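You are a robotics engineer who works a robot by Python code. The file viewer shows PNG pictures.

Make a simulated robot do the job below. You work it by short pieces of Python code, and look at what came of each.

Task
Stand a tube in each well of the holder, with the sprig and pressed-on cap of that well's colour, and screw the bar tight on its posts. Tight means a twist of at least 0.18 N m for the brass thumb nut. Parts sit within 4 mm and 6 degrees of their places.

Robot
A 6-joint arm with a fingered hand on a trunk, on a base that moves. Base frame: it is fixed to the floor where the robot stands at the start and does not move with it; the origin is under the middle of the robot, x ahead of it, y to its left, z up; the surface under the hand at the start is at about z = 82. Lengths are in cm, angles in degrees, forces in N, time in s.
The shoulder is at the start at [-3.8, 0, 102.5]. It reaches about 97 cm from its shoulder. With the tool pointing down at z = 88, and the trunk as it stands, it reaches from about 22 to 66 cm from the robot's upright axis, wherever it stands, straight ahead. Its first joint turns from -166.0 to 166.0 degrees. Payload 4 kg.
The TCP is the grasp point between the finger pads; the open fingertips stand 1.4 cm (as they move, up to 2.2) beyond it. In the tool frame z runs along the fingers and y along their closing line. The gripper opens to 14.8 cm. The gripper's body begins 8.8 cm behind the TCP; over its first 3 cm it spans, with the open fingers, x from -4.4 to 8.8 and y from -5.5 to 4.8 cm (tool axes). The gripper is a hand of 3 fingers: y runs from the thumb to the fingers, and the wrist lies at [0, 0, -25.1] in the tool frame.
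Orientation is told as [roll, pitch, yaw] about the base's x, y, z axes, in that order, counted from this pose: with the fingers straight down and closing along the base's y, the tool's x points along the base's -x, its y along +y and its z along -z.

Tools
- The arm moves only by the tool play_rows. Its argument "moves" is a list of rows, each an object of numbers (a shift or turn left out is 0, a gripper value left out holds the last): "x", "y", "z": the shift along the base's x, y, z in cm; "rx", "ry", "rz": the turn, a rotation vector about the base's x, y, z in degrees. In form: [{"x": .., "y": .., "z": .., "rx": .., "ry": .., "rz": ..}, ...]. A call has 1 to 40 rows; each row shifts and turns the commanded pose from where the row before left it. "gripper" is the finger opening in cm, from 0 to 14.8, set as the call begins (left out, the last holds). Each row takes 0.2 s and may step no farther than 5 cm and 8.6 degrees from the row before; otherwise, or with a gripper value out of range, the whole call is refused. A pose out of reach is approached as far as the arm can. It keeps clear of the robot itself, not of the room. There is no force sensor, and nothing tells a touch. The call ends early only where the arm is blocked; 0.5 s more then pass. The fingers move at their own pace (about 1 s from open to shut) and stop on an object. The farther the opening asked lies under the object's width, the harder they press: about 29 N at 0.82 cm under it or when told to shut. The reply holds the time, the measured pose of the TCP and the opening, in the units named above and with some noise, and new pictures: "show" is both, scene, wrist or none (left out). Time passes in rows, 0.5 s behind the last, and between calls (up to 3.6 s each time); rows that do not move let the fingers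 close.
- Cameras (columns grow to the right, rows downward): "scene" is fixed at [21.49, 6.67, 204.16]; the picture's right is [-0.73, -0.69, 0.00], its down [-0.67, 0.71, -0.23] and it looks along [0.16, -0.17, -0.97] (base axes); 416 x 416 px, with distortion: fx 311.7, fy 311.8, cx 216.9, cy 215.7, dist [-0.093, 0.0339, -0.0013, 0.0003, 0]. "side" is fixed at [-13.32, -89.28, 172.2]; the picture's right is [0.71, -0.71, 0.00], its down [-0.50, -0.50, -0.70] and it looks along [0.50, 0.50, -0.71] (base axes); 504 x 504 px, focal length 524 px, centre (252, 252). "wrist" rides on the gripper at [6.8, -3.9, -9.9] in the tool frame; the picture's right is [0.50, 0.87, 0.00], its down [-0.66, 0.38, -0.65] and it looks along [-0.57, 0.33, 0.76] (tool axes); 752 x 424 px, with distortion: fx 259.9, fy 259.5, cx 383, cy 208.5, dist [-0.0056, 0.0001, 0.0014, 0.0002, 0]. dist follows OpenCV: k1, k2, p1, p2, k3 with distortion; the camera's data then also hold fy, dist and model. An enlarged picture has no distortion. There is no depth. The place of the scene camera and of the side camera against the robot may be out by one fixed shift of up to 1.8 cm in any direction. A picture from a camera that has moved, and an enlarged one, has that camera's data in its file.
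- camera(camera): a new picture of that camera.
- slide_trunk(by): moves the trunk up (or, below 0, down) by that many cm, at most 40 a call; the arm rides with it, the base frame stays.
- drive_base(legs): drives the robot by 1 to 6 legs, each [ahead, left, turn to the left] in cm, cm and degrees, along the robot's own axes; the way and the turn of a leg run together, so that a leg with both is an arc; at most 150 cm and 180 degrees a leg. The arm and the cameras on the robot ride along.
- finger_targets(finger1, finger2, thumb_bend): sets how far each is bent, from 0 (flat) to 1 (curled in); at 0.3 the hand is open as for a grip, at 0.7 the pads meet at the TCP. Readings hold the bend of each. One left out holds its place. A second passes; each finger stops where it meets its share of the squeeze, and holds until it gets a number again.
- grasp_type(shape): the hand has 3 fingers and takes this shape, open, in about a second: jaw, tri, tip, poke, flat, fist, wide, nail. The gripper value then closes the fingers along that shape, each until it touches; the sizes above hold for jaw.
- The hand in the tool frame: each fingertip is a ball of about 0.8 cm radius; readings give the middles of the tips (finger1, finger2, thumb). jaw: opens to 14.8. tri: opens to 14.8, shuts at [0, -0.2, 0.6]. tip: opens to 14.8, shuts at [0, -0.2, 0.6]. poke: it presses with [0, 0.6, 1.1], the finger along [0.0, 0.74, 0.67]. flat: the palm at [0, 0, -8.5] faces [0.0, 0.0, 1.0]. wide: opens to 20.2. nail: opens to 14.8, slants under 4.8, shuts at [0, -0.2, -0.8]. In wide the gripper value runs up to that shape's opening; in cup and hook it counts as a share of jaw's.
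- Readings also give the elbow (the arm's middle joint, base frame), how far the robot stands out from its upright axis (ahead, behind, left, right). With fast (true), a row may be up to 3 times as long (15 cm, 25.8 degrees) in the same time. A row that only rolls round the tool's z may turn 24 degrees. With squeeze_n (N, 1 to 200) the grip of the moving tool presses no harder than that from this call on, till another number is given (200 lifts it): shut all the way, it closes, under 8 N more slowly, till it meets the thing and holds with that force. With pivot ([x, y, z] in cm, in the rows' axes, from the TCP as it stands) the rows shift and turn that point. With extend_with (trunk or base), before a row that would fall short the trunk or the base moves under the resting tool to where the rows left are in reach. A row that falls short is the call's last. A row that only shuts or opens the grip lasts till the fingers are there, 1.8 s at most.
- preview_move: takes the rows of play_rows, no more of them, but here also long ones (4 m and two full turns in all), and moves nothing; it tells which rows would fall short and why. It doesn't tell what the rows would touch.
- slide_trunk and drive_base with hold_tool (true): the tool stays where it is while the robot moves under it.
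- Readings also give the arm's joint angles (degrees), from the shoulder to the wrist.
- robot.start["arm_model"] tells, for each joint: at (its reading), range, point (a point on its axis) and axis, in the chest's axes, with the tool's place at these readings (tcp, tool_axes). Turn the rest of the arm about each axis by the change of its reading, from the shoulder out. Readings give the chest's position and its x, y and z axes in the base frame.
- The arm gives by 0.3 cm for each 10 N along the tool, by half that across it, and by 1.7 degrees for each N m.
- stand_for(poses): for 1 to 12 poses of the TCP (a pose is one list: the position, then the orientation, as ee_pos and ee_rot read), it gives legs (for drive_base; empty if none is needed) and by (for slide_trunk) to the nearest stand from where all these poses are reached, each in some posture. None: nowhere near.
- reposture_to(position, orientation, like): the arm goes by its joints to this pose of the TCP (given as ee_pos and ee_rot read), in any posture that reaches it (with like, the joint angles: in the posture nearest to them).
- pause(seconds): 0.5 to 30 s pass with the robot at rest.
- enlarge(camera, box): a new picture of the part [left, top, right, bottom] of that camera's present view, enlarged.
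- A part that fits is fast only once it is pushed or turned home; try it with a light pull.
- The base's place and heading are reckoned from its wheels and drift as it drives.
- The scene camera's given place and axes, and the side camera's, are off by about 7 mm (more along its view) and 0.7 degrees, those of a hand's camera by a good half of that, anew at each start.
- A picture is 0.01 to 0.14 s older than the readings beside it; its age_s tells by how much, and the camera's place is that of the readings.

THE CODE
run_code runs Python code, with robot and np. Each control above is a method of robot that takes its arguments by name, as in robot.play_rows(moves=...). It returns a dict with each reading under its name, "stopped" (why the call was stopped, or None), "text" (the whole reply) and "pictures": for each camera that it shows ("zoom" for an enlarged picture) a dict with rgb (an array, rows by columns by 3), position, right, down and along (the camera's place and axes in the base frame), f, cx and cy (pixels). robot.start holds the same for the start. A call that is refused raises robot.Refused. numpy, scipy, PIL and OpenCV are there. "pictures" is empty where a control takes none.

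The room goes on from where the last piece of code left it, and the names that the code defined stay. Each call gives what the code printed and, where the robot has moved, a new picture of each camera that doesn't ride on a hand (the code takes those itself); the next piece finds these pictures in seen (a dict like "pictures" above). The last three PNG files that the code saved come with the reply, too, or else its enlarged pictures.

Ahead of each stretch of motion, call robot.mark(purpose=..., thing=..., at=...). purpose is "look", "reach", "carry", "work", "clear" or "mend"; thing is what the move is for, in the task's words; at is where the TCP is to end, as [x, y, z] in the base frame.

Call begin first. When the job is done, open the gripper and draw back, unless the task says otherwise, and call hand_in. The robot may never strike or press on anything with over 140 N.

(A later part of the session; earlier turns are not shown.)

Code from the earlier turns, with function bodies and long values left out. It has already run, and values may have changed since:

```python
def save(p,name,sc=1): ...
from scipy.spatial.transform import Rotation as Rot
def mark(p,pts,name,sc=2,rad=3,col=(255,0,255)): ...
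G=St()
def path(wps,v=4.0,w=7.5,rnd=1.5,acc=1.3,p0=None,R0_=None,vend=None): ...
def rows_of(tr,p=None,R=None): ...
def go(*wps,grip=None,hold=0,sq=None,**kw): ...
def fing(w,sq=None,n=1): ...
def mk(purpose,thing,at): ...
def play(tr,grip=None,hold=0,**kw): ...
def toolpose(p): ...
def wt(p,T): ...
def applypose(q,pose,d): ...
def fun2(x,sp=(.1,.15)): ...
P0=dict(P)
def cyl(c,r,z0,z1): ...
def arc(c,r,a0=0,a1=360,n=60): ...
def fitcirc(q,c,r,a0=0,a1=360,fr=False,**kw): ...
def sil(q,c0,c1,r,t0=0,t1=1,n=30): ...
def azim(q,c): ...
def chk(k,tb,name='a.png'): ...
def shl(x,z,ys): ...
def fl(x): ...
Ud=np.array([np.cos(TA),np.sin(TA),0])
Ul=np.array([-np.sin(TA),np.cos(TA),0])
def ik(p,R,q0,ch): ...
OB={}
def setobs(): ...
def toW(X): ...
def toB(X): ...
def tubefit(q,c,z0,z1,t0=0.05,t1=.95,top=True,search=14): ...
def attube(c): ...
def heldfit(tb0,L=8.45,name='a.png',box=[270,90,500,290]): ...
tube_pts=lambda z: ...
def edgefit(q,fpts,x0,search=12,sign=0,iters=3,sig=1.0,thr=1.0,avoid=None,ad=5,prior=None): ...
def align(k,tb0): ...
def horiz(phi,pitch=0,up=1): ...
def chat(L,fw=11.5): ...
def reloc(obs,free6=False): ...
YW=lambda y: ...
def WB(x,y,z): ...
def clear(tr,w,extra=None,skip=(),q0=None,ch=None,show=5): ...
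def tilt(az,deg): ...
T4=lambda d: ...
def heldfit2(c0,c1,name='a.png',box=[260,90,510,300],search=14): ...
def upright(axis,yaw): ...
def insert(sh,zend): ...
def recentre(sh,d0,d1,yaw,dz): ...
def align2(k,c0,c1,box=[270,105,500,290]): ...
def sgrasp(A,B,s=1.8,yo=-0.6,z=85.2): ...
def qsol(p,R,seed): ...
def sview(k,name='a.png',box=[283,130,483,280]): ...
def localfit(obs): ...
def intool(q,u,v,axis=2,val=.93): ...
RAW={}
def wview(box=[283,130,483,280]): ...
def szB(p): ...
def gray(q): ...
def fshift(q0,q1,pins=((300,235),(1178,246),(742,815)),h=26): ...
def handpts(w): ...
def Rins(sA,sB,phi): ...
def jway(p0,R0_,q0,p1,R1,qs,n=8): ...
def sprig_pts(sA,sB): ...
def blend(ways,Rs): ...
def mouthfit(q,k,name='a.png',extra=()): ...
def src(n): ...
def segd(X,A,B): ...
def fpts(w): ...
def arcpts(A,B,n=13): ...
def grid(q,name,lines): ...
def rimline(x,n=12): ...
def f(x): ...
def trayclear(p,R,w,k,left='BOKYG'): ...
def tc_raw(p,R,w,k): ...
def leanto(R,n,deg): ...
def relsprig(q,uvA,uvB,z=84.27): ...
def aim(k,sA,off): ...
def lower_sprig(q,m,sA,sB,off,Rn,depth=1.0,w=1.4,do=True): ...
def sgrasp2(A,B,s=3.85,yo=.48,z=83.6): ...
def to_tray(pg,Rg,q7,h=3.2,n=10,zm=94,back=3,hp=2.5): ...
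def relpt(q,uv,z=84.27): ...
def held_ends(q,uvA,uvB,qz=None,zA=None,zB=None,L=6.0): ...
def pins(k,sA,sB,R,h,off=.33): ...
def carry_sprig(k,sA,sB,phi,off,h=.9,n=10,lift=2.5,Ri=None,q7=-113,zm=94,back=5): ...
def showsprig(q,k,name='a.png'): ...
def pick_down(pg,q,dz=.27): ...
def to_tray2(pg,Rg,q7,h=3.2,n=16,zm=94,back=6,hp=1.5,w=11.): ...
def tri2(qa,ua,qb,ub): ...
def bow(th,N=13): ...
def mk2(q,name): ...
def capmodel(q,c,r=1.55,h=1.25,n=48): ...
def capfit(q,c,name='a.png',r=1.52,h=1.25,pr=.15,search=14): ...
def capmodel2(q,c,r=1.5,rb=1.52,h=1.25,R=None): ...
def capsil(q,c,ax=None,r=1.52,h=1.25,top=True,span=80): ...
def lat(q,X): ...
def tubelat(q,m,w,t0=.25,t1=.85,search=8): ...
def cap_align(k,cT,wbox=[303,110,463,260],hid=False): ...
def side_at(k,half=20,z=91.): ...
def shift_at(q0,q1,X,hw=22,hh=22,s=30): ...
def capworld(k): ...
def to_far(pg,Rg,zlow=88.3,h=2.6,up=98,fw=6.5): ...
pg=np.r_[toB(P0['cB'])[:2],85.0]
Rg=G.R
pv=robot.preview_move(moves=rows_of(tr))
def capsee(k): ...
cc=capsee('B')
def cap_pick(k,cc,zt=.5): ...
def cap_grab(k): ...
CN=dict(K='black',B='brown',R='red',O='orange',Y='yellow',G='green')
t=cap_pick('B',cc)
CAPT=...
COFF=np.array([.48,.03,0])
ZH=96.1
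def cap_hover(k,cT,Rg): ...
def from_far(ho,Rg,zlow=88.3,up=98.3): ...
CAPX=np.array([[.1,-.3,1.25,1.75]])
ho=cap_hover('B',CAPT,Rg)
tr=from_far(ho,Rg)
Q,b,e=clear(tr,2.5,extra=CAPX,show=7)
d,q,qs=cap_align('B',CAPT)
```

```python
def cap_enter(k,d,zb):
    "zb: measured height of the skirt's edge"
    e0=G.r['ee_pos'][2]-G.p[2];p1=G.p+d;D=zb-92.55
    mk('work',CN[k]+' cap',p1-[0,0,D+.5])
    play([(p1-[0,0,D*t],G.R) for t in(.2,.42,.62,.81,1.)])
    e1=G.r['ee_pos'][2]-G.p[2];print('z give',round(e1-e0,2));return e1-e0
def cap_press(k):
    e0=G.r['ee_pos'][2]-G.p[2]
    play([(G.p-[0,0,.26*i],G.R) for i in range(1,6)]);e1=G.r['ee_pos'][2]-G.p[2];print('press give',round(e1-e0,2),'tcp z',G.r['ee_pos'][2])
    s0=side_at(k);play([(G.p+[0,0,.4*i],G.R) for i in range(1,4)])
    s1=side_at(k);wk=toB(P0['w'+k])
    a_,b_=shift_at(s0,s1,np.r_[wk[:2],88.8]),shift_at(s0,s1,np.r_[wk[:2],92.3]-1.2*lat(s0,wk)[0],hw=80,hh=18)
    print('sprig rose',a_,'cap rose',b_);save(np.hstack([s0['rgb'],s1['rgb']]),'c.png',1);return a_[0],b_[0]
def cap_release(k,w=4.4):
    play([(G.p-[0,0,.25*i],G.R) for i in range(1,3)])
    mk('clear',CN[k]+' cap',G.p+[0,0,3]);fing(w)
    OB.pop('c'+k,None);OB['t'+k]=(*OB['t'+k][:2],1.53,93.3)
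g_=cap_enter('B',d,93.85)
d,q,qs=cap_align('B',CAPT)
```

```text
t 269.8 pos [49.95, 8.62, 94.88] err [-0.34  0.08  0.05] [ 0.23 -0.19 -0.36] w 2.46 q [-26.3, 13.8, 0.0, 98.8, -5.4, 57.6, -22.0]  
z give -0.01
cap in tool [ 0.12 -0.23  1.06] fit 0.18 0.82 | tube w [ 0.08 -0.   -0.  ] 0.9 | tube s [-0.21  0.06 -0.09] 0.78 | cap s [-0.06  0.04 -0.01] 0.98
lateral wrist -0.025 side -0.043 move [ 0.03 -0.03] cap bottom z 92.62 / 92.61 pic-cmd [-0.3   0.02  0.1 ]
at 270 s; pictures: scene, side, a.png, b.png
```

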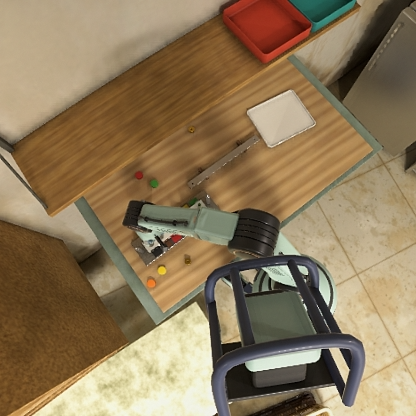

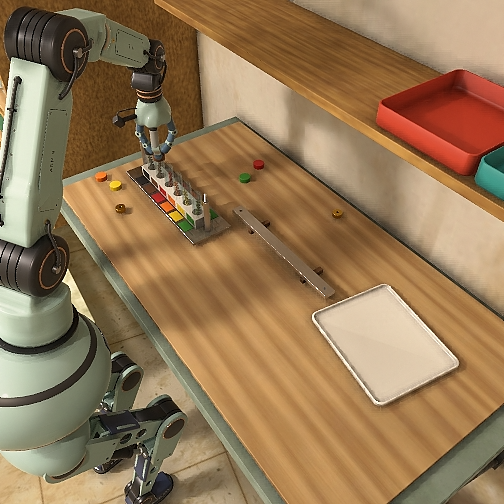

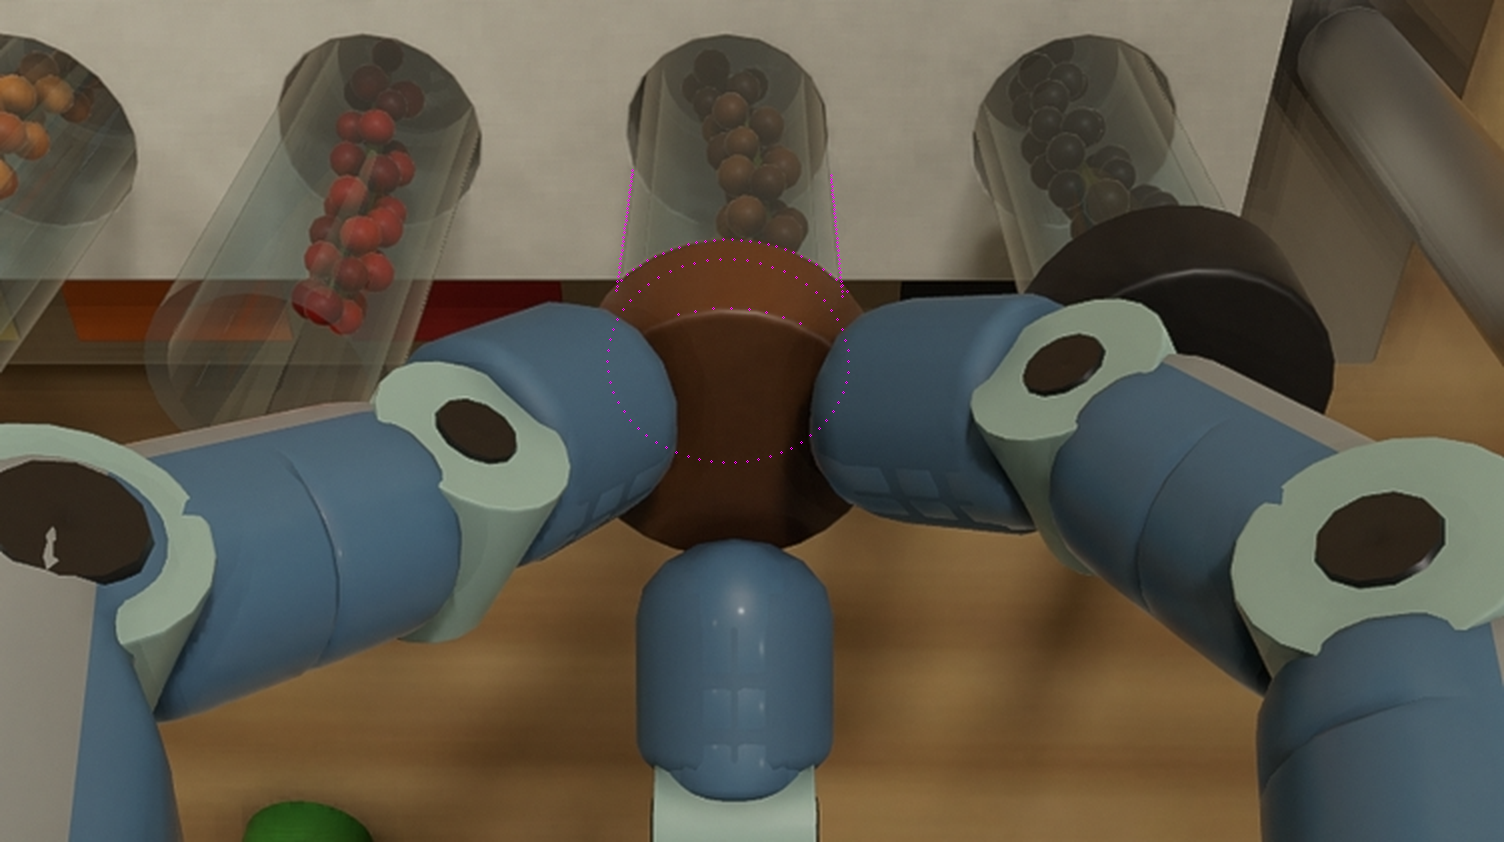

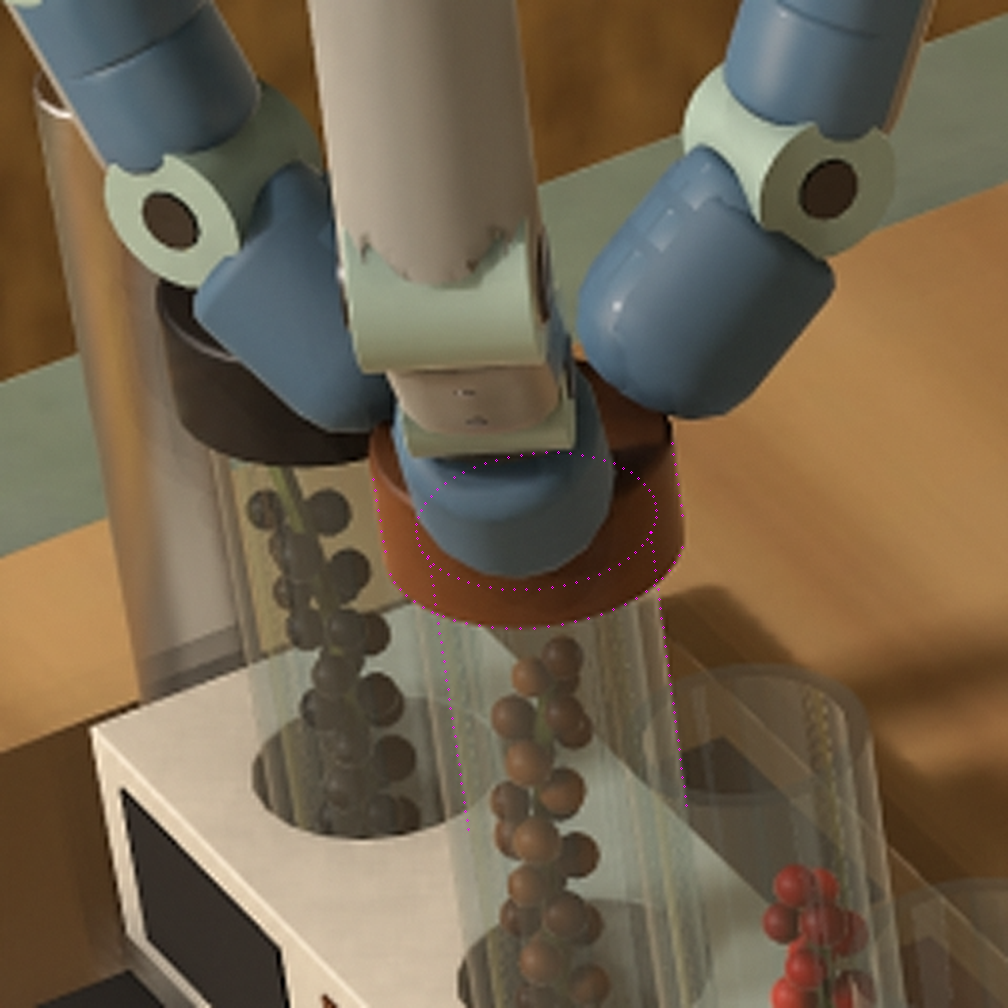

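```python
a_,b_=cap_press('B')
if a_>.2 and abs(a_-b_)<.15:
    cap_release('B')
    pg=np.r_[toB(P0['cR'])[:2]+[.45,-.05],85.05]
    tr=to_far(pg,Rg,up=97);Q,b,e=clear(tr,4.4,show=7)
    pv=robot.preview_move(moves=rows_of(tr+[(pg,Rg)]));print(pv['text'][:200])
```

```text
t 271.0 pos [49.95, 8.64, 94.34] err [-0.34  0.1   0.81] [ 0.31 -0.25 -0.36] w 2.56 q [-26.3, 14.3, 0.0, 99.2, -5.5, 56.7, -21.9]  
press give 0.76 tcp z 94.34
t 271.9 pos [49.92, 8.73, 94.92] err [-0.37  0.19  0.19] [ 0.22 -0.05 -0.36] w 2.55 q [-26.4, 13.8, 0.0, 98.9, -5.4, 57.5, -21.9]  
sprig rose (np.float64(0.43), 0.98) cap rose (np.float64(0.41), 0.83)
t 272.6 pos [49.99, 8.48, 94.42] err [-0.3  -0.06  0.19] [ 0.22 -0.05 -0.36] w 2.55 q [-26.3, 14.1, 0.0, 99.3, -5.5, 56.9, -21.9]  
t 273.9 pos [49.97, 8.51, 94.37] err [-0.32 -0.03  0.14] [ 0.14  0.02 -0.36] w 4.38 q [-26.3, 14.1, 0.0, 99.3, -5.5, 56.8, -21.9]  
13 rows; ikerr 0.00 far 71.7 qmin [-26.  13.  28.  -6.  57. -44.] qmax [ -7.  58.  98.  -1.  84. -22.] dq 12.0 [('tK', (0.42, 0)), ('tB', (0.83, 0)), ('tR', (0.9, 0)), ('shelf', (1.39, 9)), ('cR', (1.8, 11)), ('cG', (2.06, 10)), ('table', (2.85, 12))]
every row is in reach
fingertips at the last pose, as now bent (base frame): [[73.7, -0.1, 84.6], [77.8, -3.4, 84.5], [72.9, -5.3, 84.5]]
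at 274 s; pictures: scene, side, c.png
```

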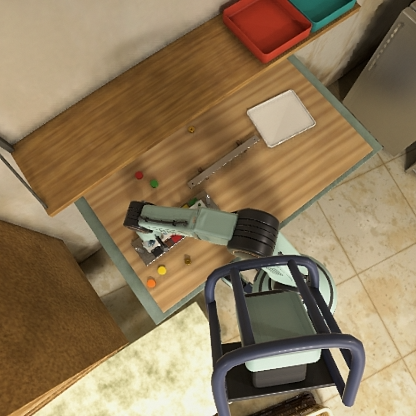

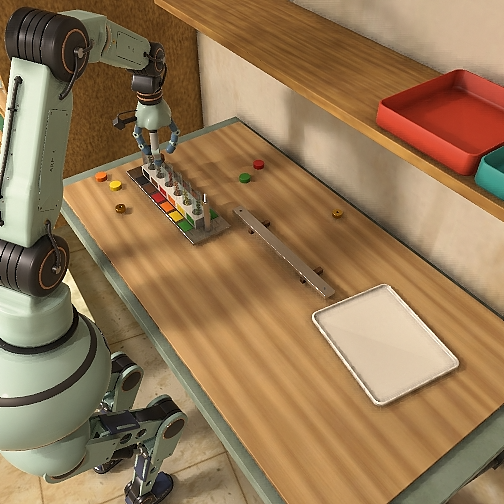

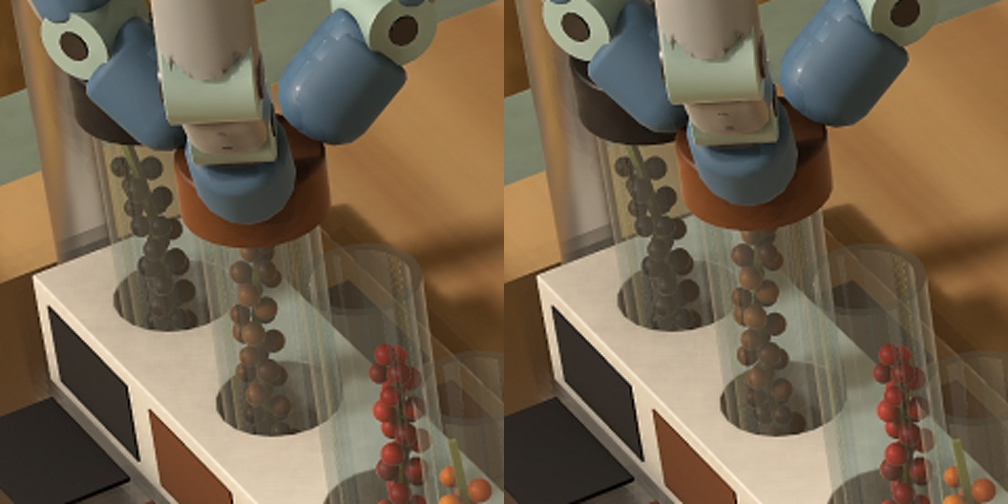

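```python
tr=to_far(pg,Rg,up=97,zlow=87.6,h=2.3);Q,b,e=clear(tr,4.4,show=7)
assert b['shelf'][0]>1.5 and b['cG'][0]>1
mk('reach','red cap',pg)
play(tr)
cc=capsee('R')
```

```text
13 rows; ikerr 0.00 far 71.7 qmin [-26.  13.  28.  -6.  57. -44.] qmax [ -7.  58.  98.  -1.  83. -22.] dq 12.0 [('tK', (0.43, 0)), ('tB', (0.84, 0)), ('tR', (0.92, 0)), ('cR', (1.35, 11)), ('cG', (1.47, 10)), ('shelf', (1.88, 9)), ('table', (2.55, 12))]
t 276.9 pos [74.78, -3.08, 87.47] err [-0.33 -0.07  0.12] [ 0.2   0.09 -0.36] w 4.36 q [-7.4, 55.8, 0.0, 32.0, -1.1, 81.4, -43.4]  
cap [74.71 -3.06 84.68] 0.25 0.94
pic-cmd [-0.56 -0.02  0.11] cap cmd [75.27 -3.04 84.58] in tool [-0.16  0.07  2.77]
at 277 s; pictures: scene, side, a.png
```

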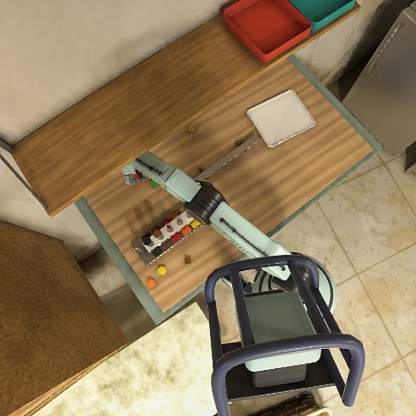

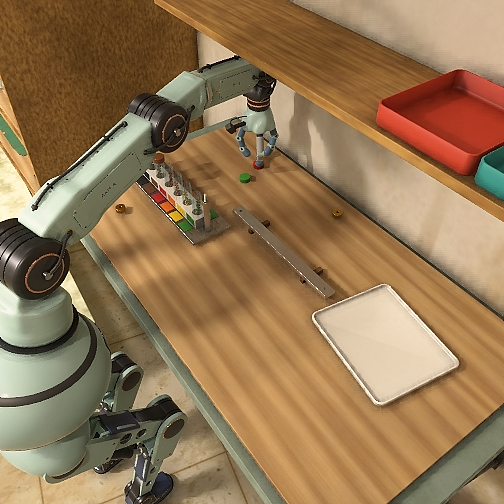

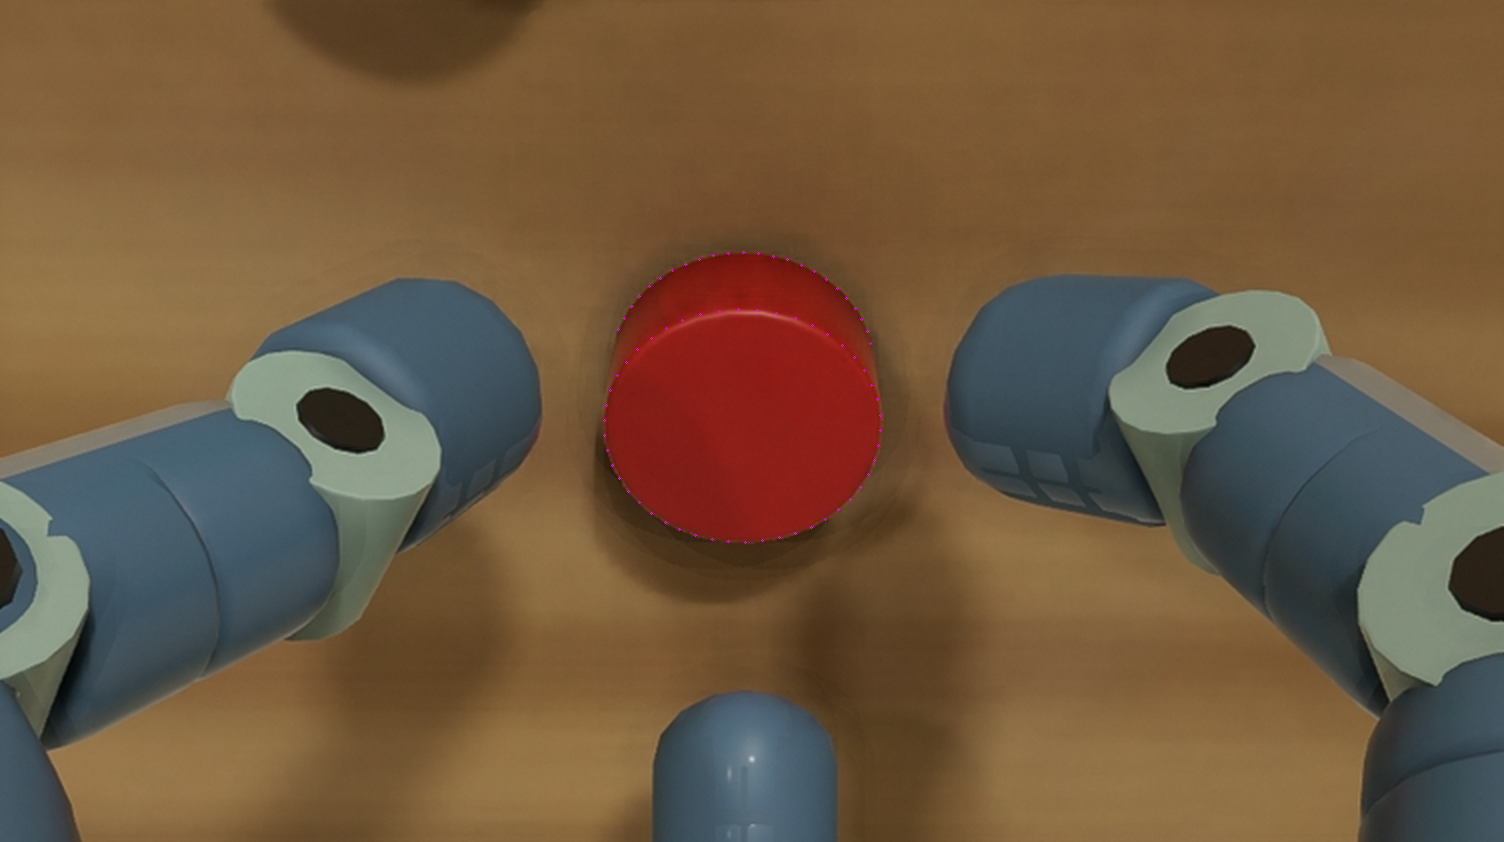

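```python
def cap_grab(k,back=1.0):
    fing(0,sq=15);print(G.r['fingertips'])
    mk('carry',CN[k]+' cap',np.r_[toB(P0['w'+k])[:2],94.3])
    go((G.p+[0,0,1.2],None,1.5),(G.p+[0,0,2.7]-back*Ud,None,1.5),rnd=.4)
    q=wview();a,B=toolpose(RAW[id(q)]);best=None
    for c0 in([0,-.2,1.05],[0,0,.5],[.1,-.3,1.05],[0,.1,1.05]):
        x,e,fr,E=edgefit(q,lambda x:capmodel2(q,x),a+B@c0,search=10,thr=.5,prior=np.array([2,2,.3]))
        if best is None or fr>best[2]: best=(x,e,fr)
    x,e,fr=best;mark(q,np.vstack([capmodel2(q,x)[0],arc(x,1.5)[0]]),'c.png',sc=1,rad=1);print('held',B.T@(x-a),round(e,2),round(fr,2));G.fr=fr;return B.T@(x-a)
def goodgrip(c): return G.fr>.6 and 2.3<G.r['gripper_width']<2.7 and abs(c[2]-1.05)<.12
t=cap_pick('R',cc,zt=.45)
assert np.hypot(*t[:2])<.3 and .3<t[2]<.75
CAPT=cap_grab('R');OB.pop('cR')
assert goodgrip(CAPT)
COFF=np.array([.55,.02,0])
ho=cap_hover('R',CAPT,Rg);tr=from_far(ho,Rg,zlow=88.);Q,b,e=clear(tr,2.5,extra=CAPX,show=7)
assert b['shelf'][0]>1.4 and b['cG'][0]>.6
mk('carry','red cap',ho-[0,0,1.9]);play(tr)
d,q,qs=cap_align('R',CAPT)
```

```text
t 278.1 pos [74.96, -3.02, 84.96] err [-0.31  0.02 -0.07] [ 0.14  0.02 -0.36] w 4.36 q [-7.3, 57.3, 0.0, 33.1, -1.1, 78.8, -43.4]  
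cap [74.82 -2.96 84.6 ] 0.22 1.0
before closing, in tool [ 0.04 -0.09  0.34]
t 279.2 pos [74.96, -3.01, 85.0] err [-0.31  0.03 -0.03] [ 0.14  0.02 -0.36] w 2.49 q [-7.3, 57.3, 0.0, 33.1, -1.1, 78.8, -43.4]  
[[1.75, 0.97, 0.62], [-1.92, 1.05, 0.63], [-0.03, -1.84, 0.56]]
t 280.2 pos [73.83, -2.76, 87.76] err [-0.46  0.11  0.03] [ 0.22 -0.05 -0.36] w 2.56 q [-7.7, 52.4, 0.0, 38.5, -1.2, 78.3, -42.9]  
held [-0.03  0.15  0.34] 0.25 0.8
Traceback (most recent call last):
  File "code156", line 14, in <module>
    assert goodgrip(CAPT)
           ~~~~~~~~^^^^^^
AssertionError
at 280 s; pictures: scene, side, b.png, c.png
```

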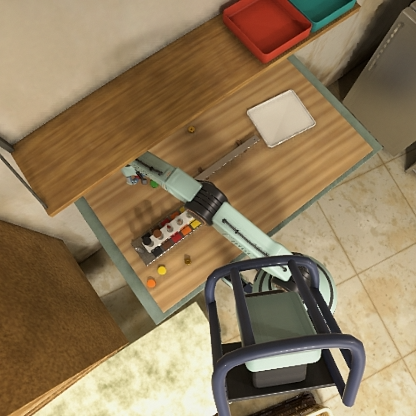

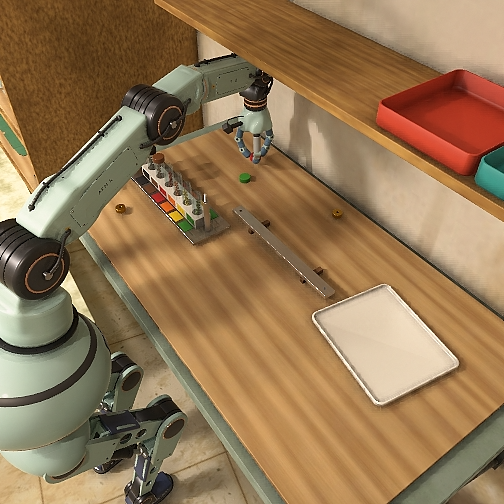

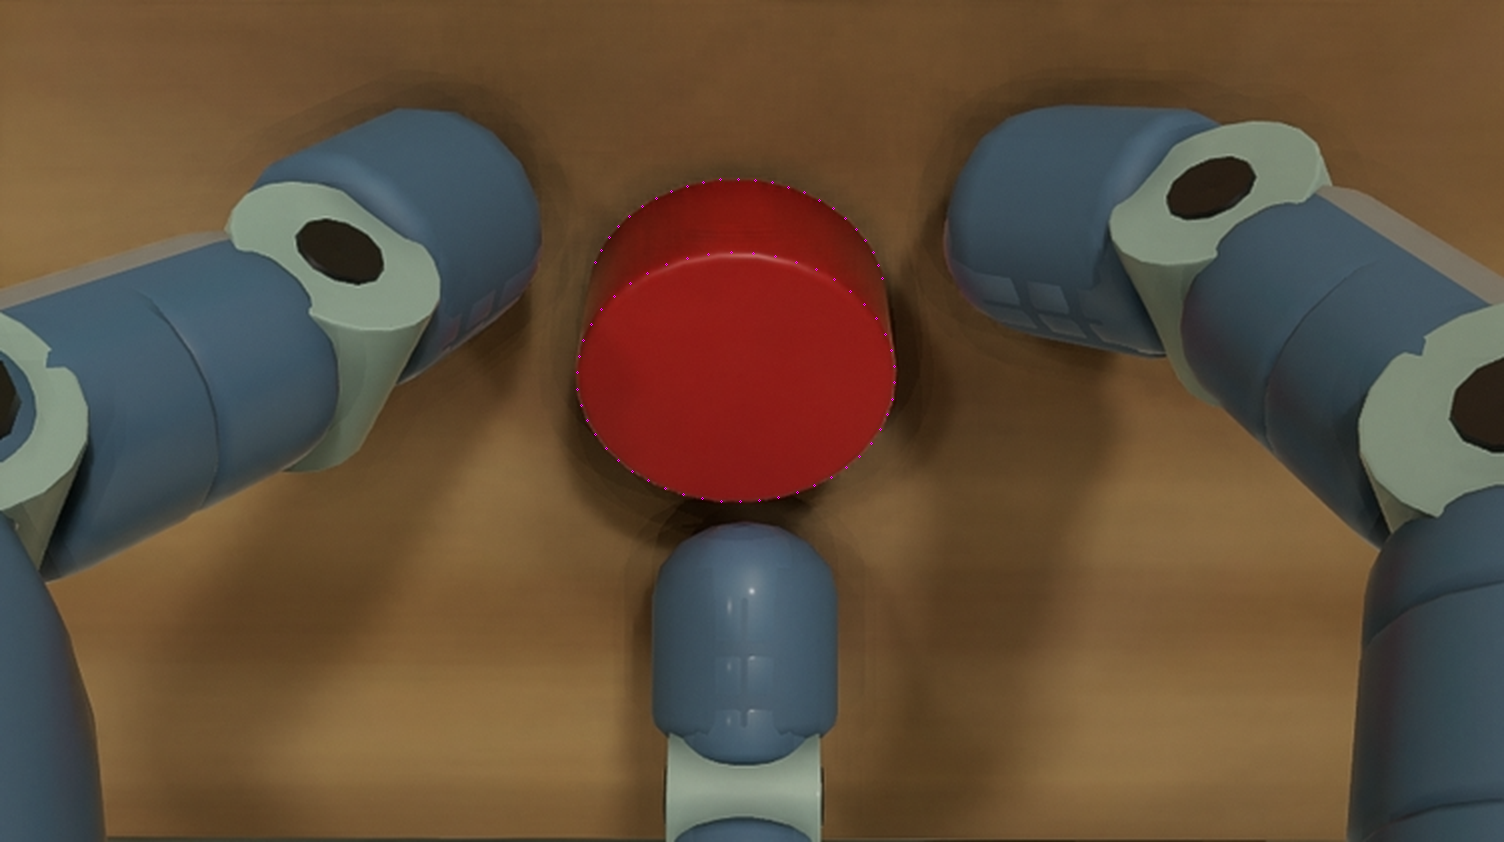

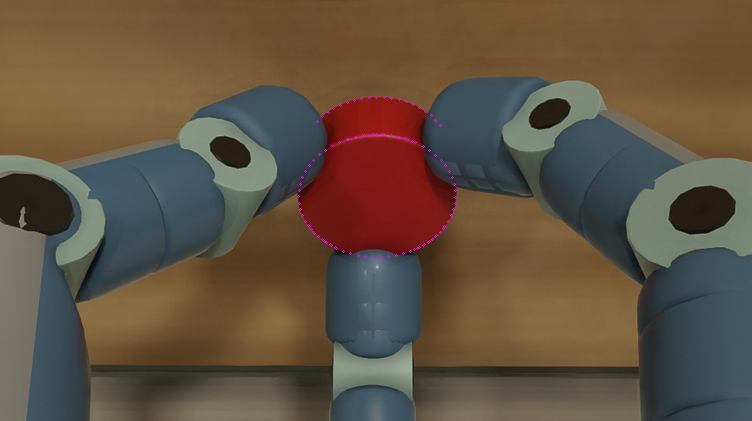

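```python
COFF=np.array([.5,.02,0])
ho=cap_hover('R',CAPT,Rg);tr=from_far(ho,Rg,zlow=87.8,up=97.6);Q,b,e=clear(tr,2.8,extra=np.array([[0,.15,.5,1.75]]),show=7)
assert b['shelf'][0]>1.4 and b['cG'][0]>.6
mk('carry','red cap',ho-[0,0,1.9]);play(tr)
d,q,qs=cap_align('R',CAPT)
```

```text
13 rows; ikerr 0.00 far 70.1 qmin [-21.   9.  41.  -5.  56. -43.] qmax [ -8.  51. 104.  -2.  77. -27.] dq 12.8 [('tR', (0.16, 12)), ('tB', (1.01, 12)), ('tO', (1.38, 12)), ('shelf', (1.67, 2)), ('cG', (1.84, 2)), ('table', (2.19, 0)), ('tK', (3.98, 12))]
t 283.1 pos [48.72, 3.87, 95.58] err [-0.4   0.07  0.17] [ 0.14  0.02 -0.36] w 2.55 q [-21.6, 9.0, 0.0, 104.3, -4.5, 56.6, -27.1]  
cap in tool [-0.06  0.17  0.35] fit 0.16 0.79 | tube w [-0.1   0.01  0.02] 1.05 | tube s [-0.19  0.01 -0.09] 0.92 | cap s [ 0.04 -0.03  0.11] 0.54
lateral wrist -0.201 side -0.170 move [ 0.06 -0.21] cap bottom z 94.05 / 94.16 pic-cmd [-0.49  0.08  0.24]
at 283 s; pictures: scene, side, a.png, b.png
```

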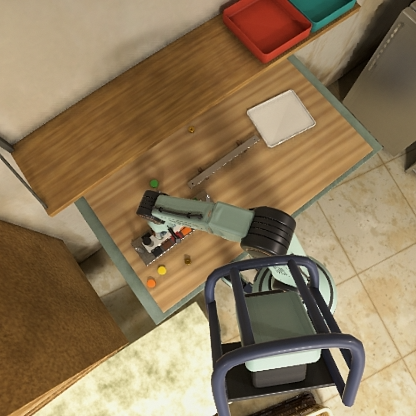

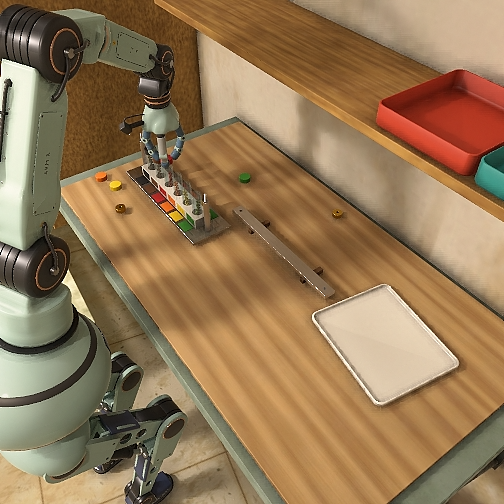

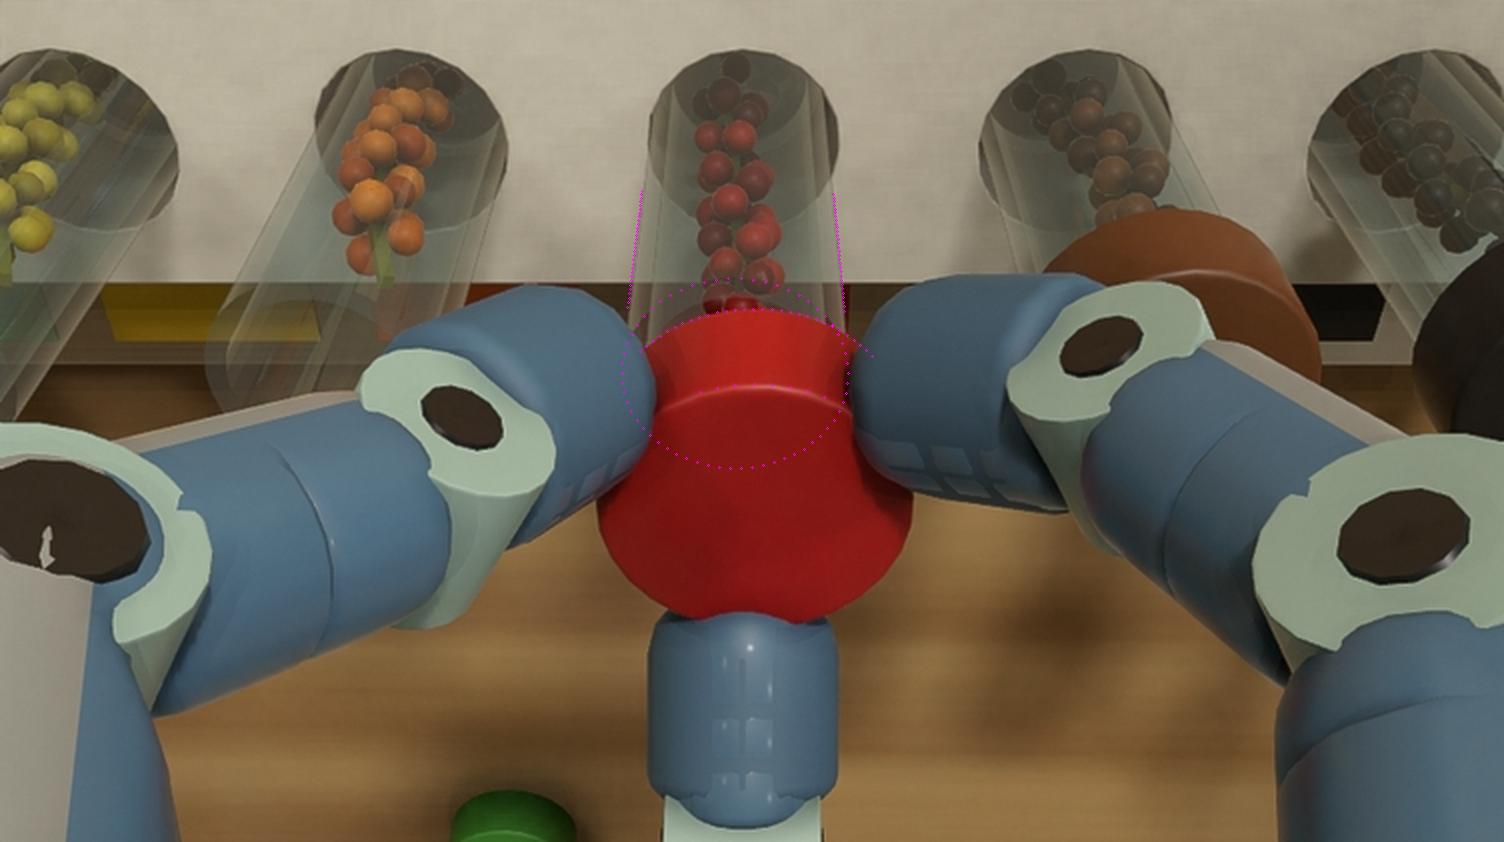

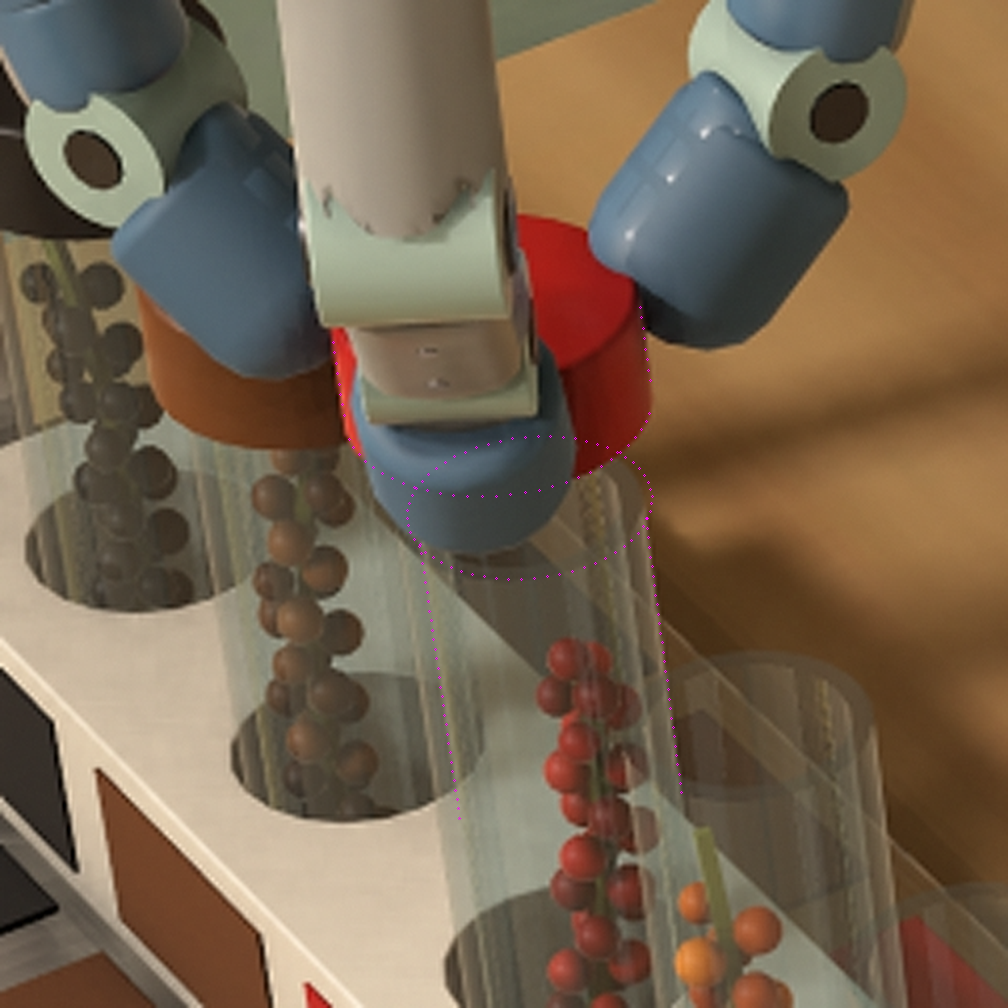

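```python
def tubelat(q,m,w,t0=.25,t1=.85,search=5):
    d,n=lat(q,m);best=None
    for s0 in(-.3,-.2,-.1,0,.1,.2,.3):
        f=lambda x:sil(q,w+n*(x[0]+x[1]),m+n*x[0],1.238,t0,t1,30)
        x,e,fr,E=edgefit(q,f,[s0,0],search=search,thr=.2,prior=np.array([2,.1]),iters=2)
        if best is None or fr>best[2]: best=(x,e,fr,f(x)[0])
    return m+n*best[0][0],best
d,q,qs=cap_align('R',CAPT)
```

```text
cap in tool [-0.05  0.17  0.35] fit 0.13 0.79 | tube w [-0.1  0. ] 1.03 | tube s [-0.09  0.02] 0.85 | cap s [ 0.04 -0.03  0.11] 0.54
lateral wrist -0.197 side -0.064 move [-0.05 -0.19] cap bottom z 94.05 / 94.16 pic-cmd [-0.49  0.08  0.24]
at 283 s; pictures: a.png, b.png
```

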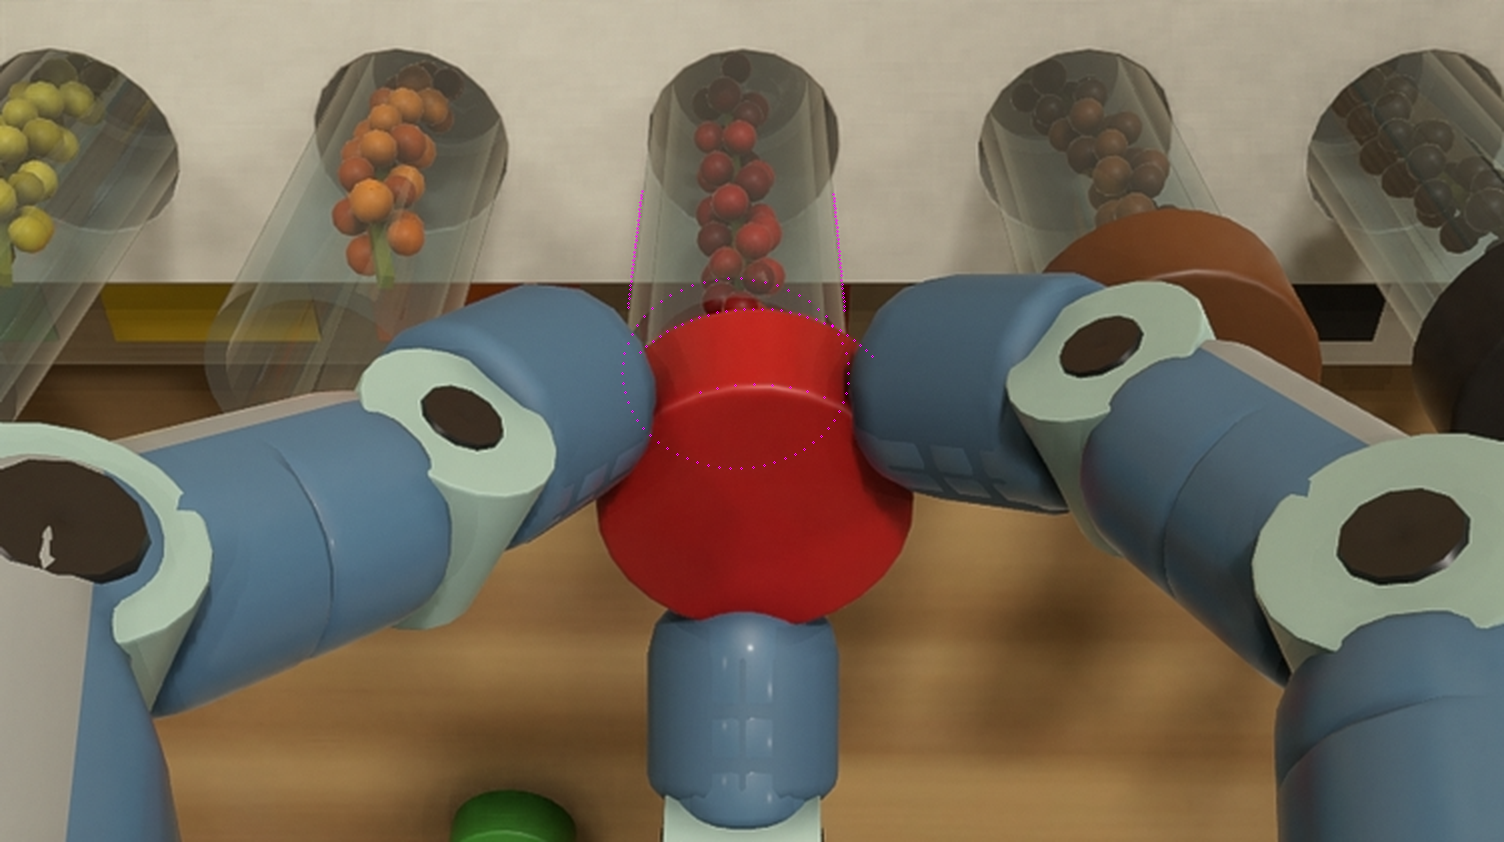

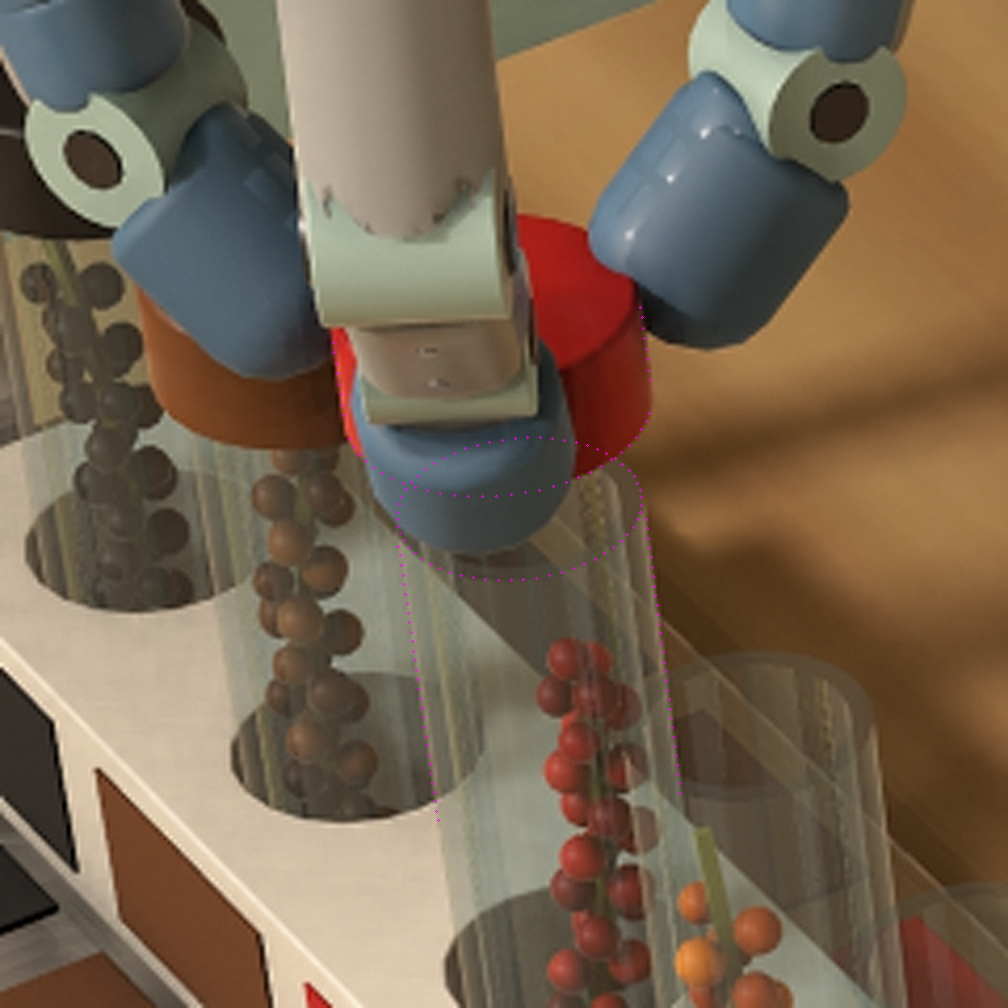

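```python
g_=cap_enter('R',np.array([-.06,-.07,0]),94.08)
d,q,qs=cap_align('R',CAPT)
```

```text
t 284.3 pos [48.66, 3.98, 94.32] err [-0.4   0.25  0.44] [ 0.17 -0.27 -0.36] w 2.58 q [-21.4, 9.9, 0.0, 105.6, -4.7, 54.3, -26.9]  
z give 0.27
cap in tool [-0.14  0.23  0.33] fit 0.24 0.82 | tube w [ 0.04 -0.04] 0.8 | tube s [-0.16  0.07] 0.8 | cap s [ 0.07 -0.04  0.17] 0.37
lateral wrist -0.160 side -0.148 move [ 0.06 -0.17] cap bottom z 92.76 / 92.93 pic-cmd [-0.52  0.25  0.45]
at 284 s; pictures: scene, side, a.png, b.png
```

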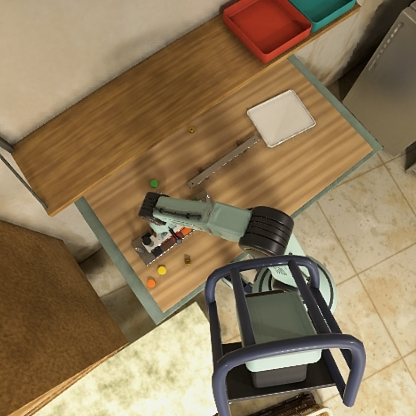

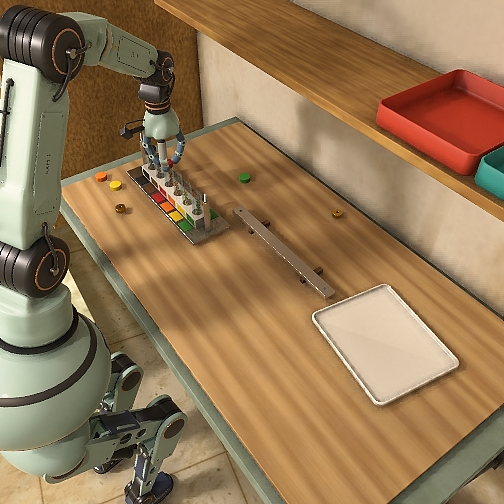

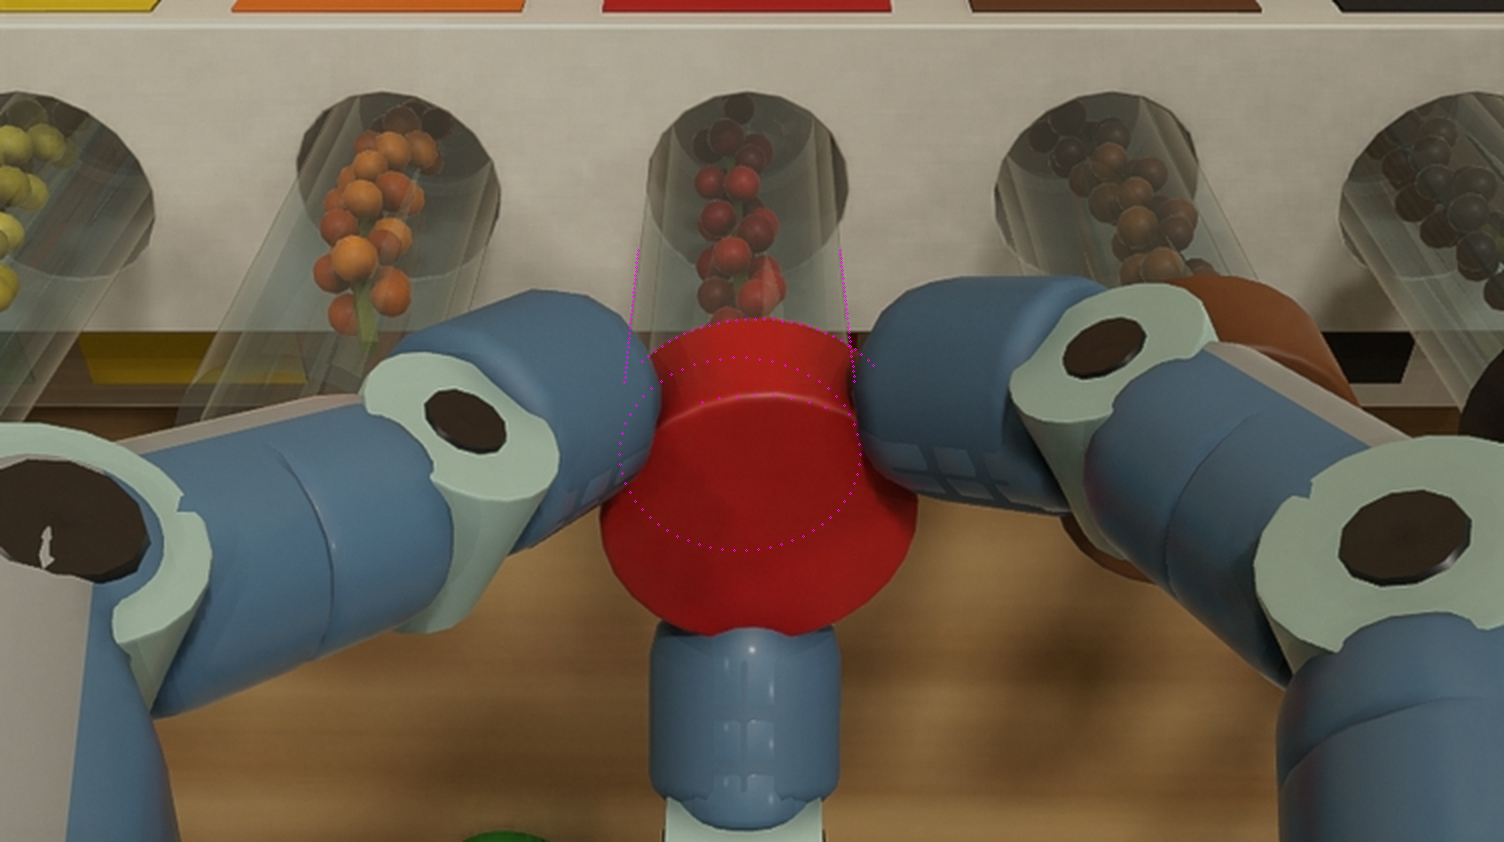

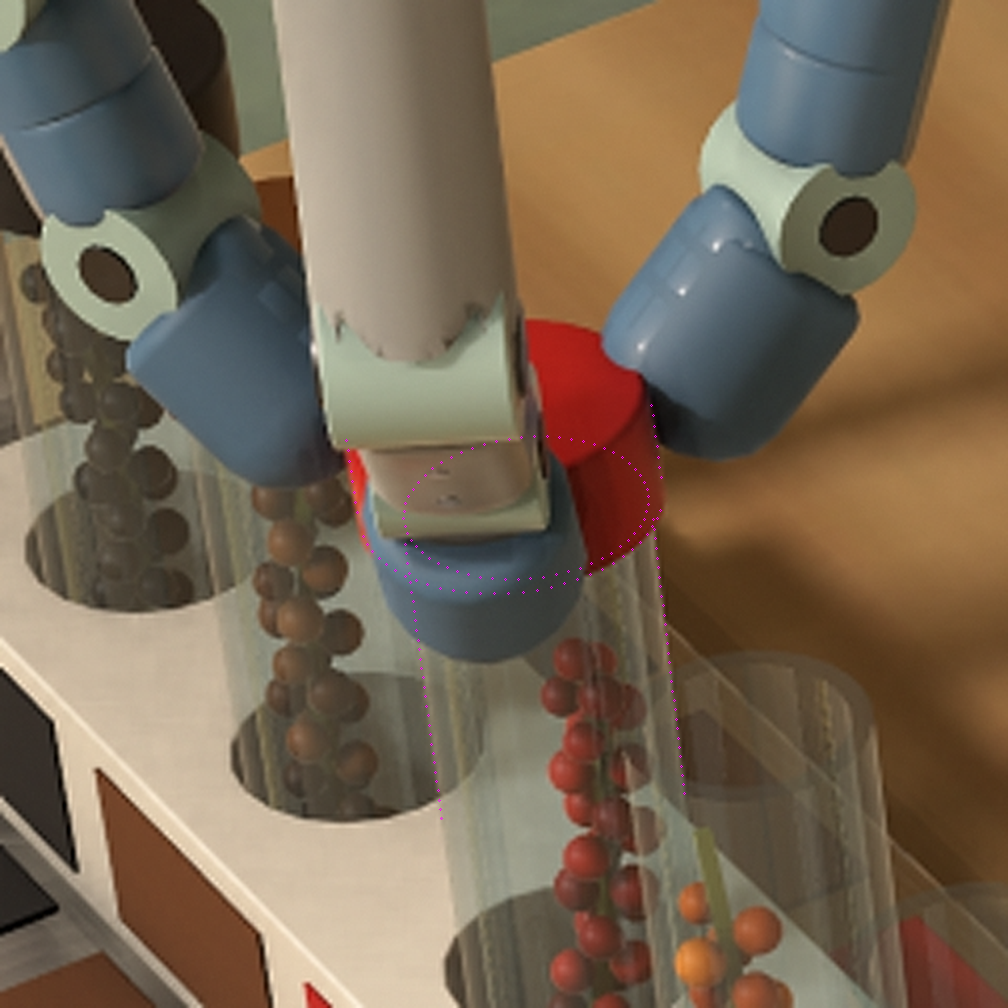

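```python
mk('mend','red cap',G.p+d)
p1=G.p+np.array([.03,-.12,0])
play([(G.p+[0,0,.5],G.R),(p1+[0,0,1.0],G.R),(p1+[0,0,1.15],G.R),(p1+[0,0,.95],G.R),(p1+[0,0,.75],G.R)])
d,q,qs=cap_align('R',CAPT)
def captilt(q,cT):
    a,B=toolpose(RAW[id(q)]);c0=a+B@cT
    f=lambda x:capmodel2(q,x[:3],R=Rot.from_rotvec(np.radians([x[3],x[4],0])).as_matrix())
    x,e,fr,E=edgefit(q,f,np.r_[c0,0,0],search=8,thr=.5,prior=np.array([2,2,.3,20,20]));print('cap',B.T@(x[:3]-a),'tilt about x,y',x[3:],round(e,2),round(fr,2));return x
x=captilt(wview(),CAPT)
```

```text
t 285.5 pos [48.87, 3.69, 94.62] err [-0.22  0.08 -0.01] [ 0.22 -0.05 -0.36] w 2.52 q [-21.2, 9.6, 0.0, 105.0, -4.5, 55.2, -27.4]  
cap in tool [-0.07  0.17  0.35] fit 0.08 0.76 | tube w [-0.12  0.03] 0.92 | tube s [-0.09  0.02] 0.85 | cap s [-0.03  0.02  0.09] 0.46
lateral wrist -0.022 side 0.127 move [-0.15 -0.  ] cap bottom z 93.19 / 93.28 pic-cmd [-0.29  0.06  0.15]
cap [-0.04  0.15  0.27] tilt about x,y [-0.08  2.45] 0.24 1.0
at 285 s; pictures: scene, side, a.png, b.png
```

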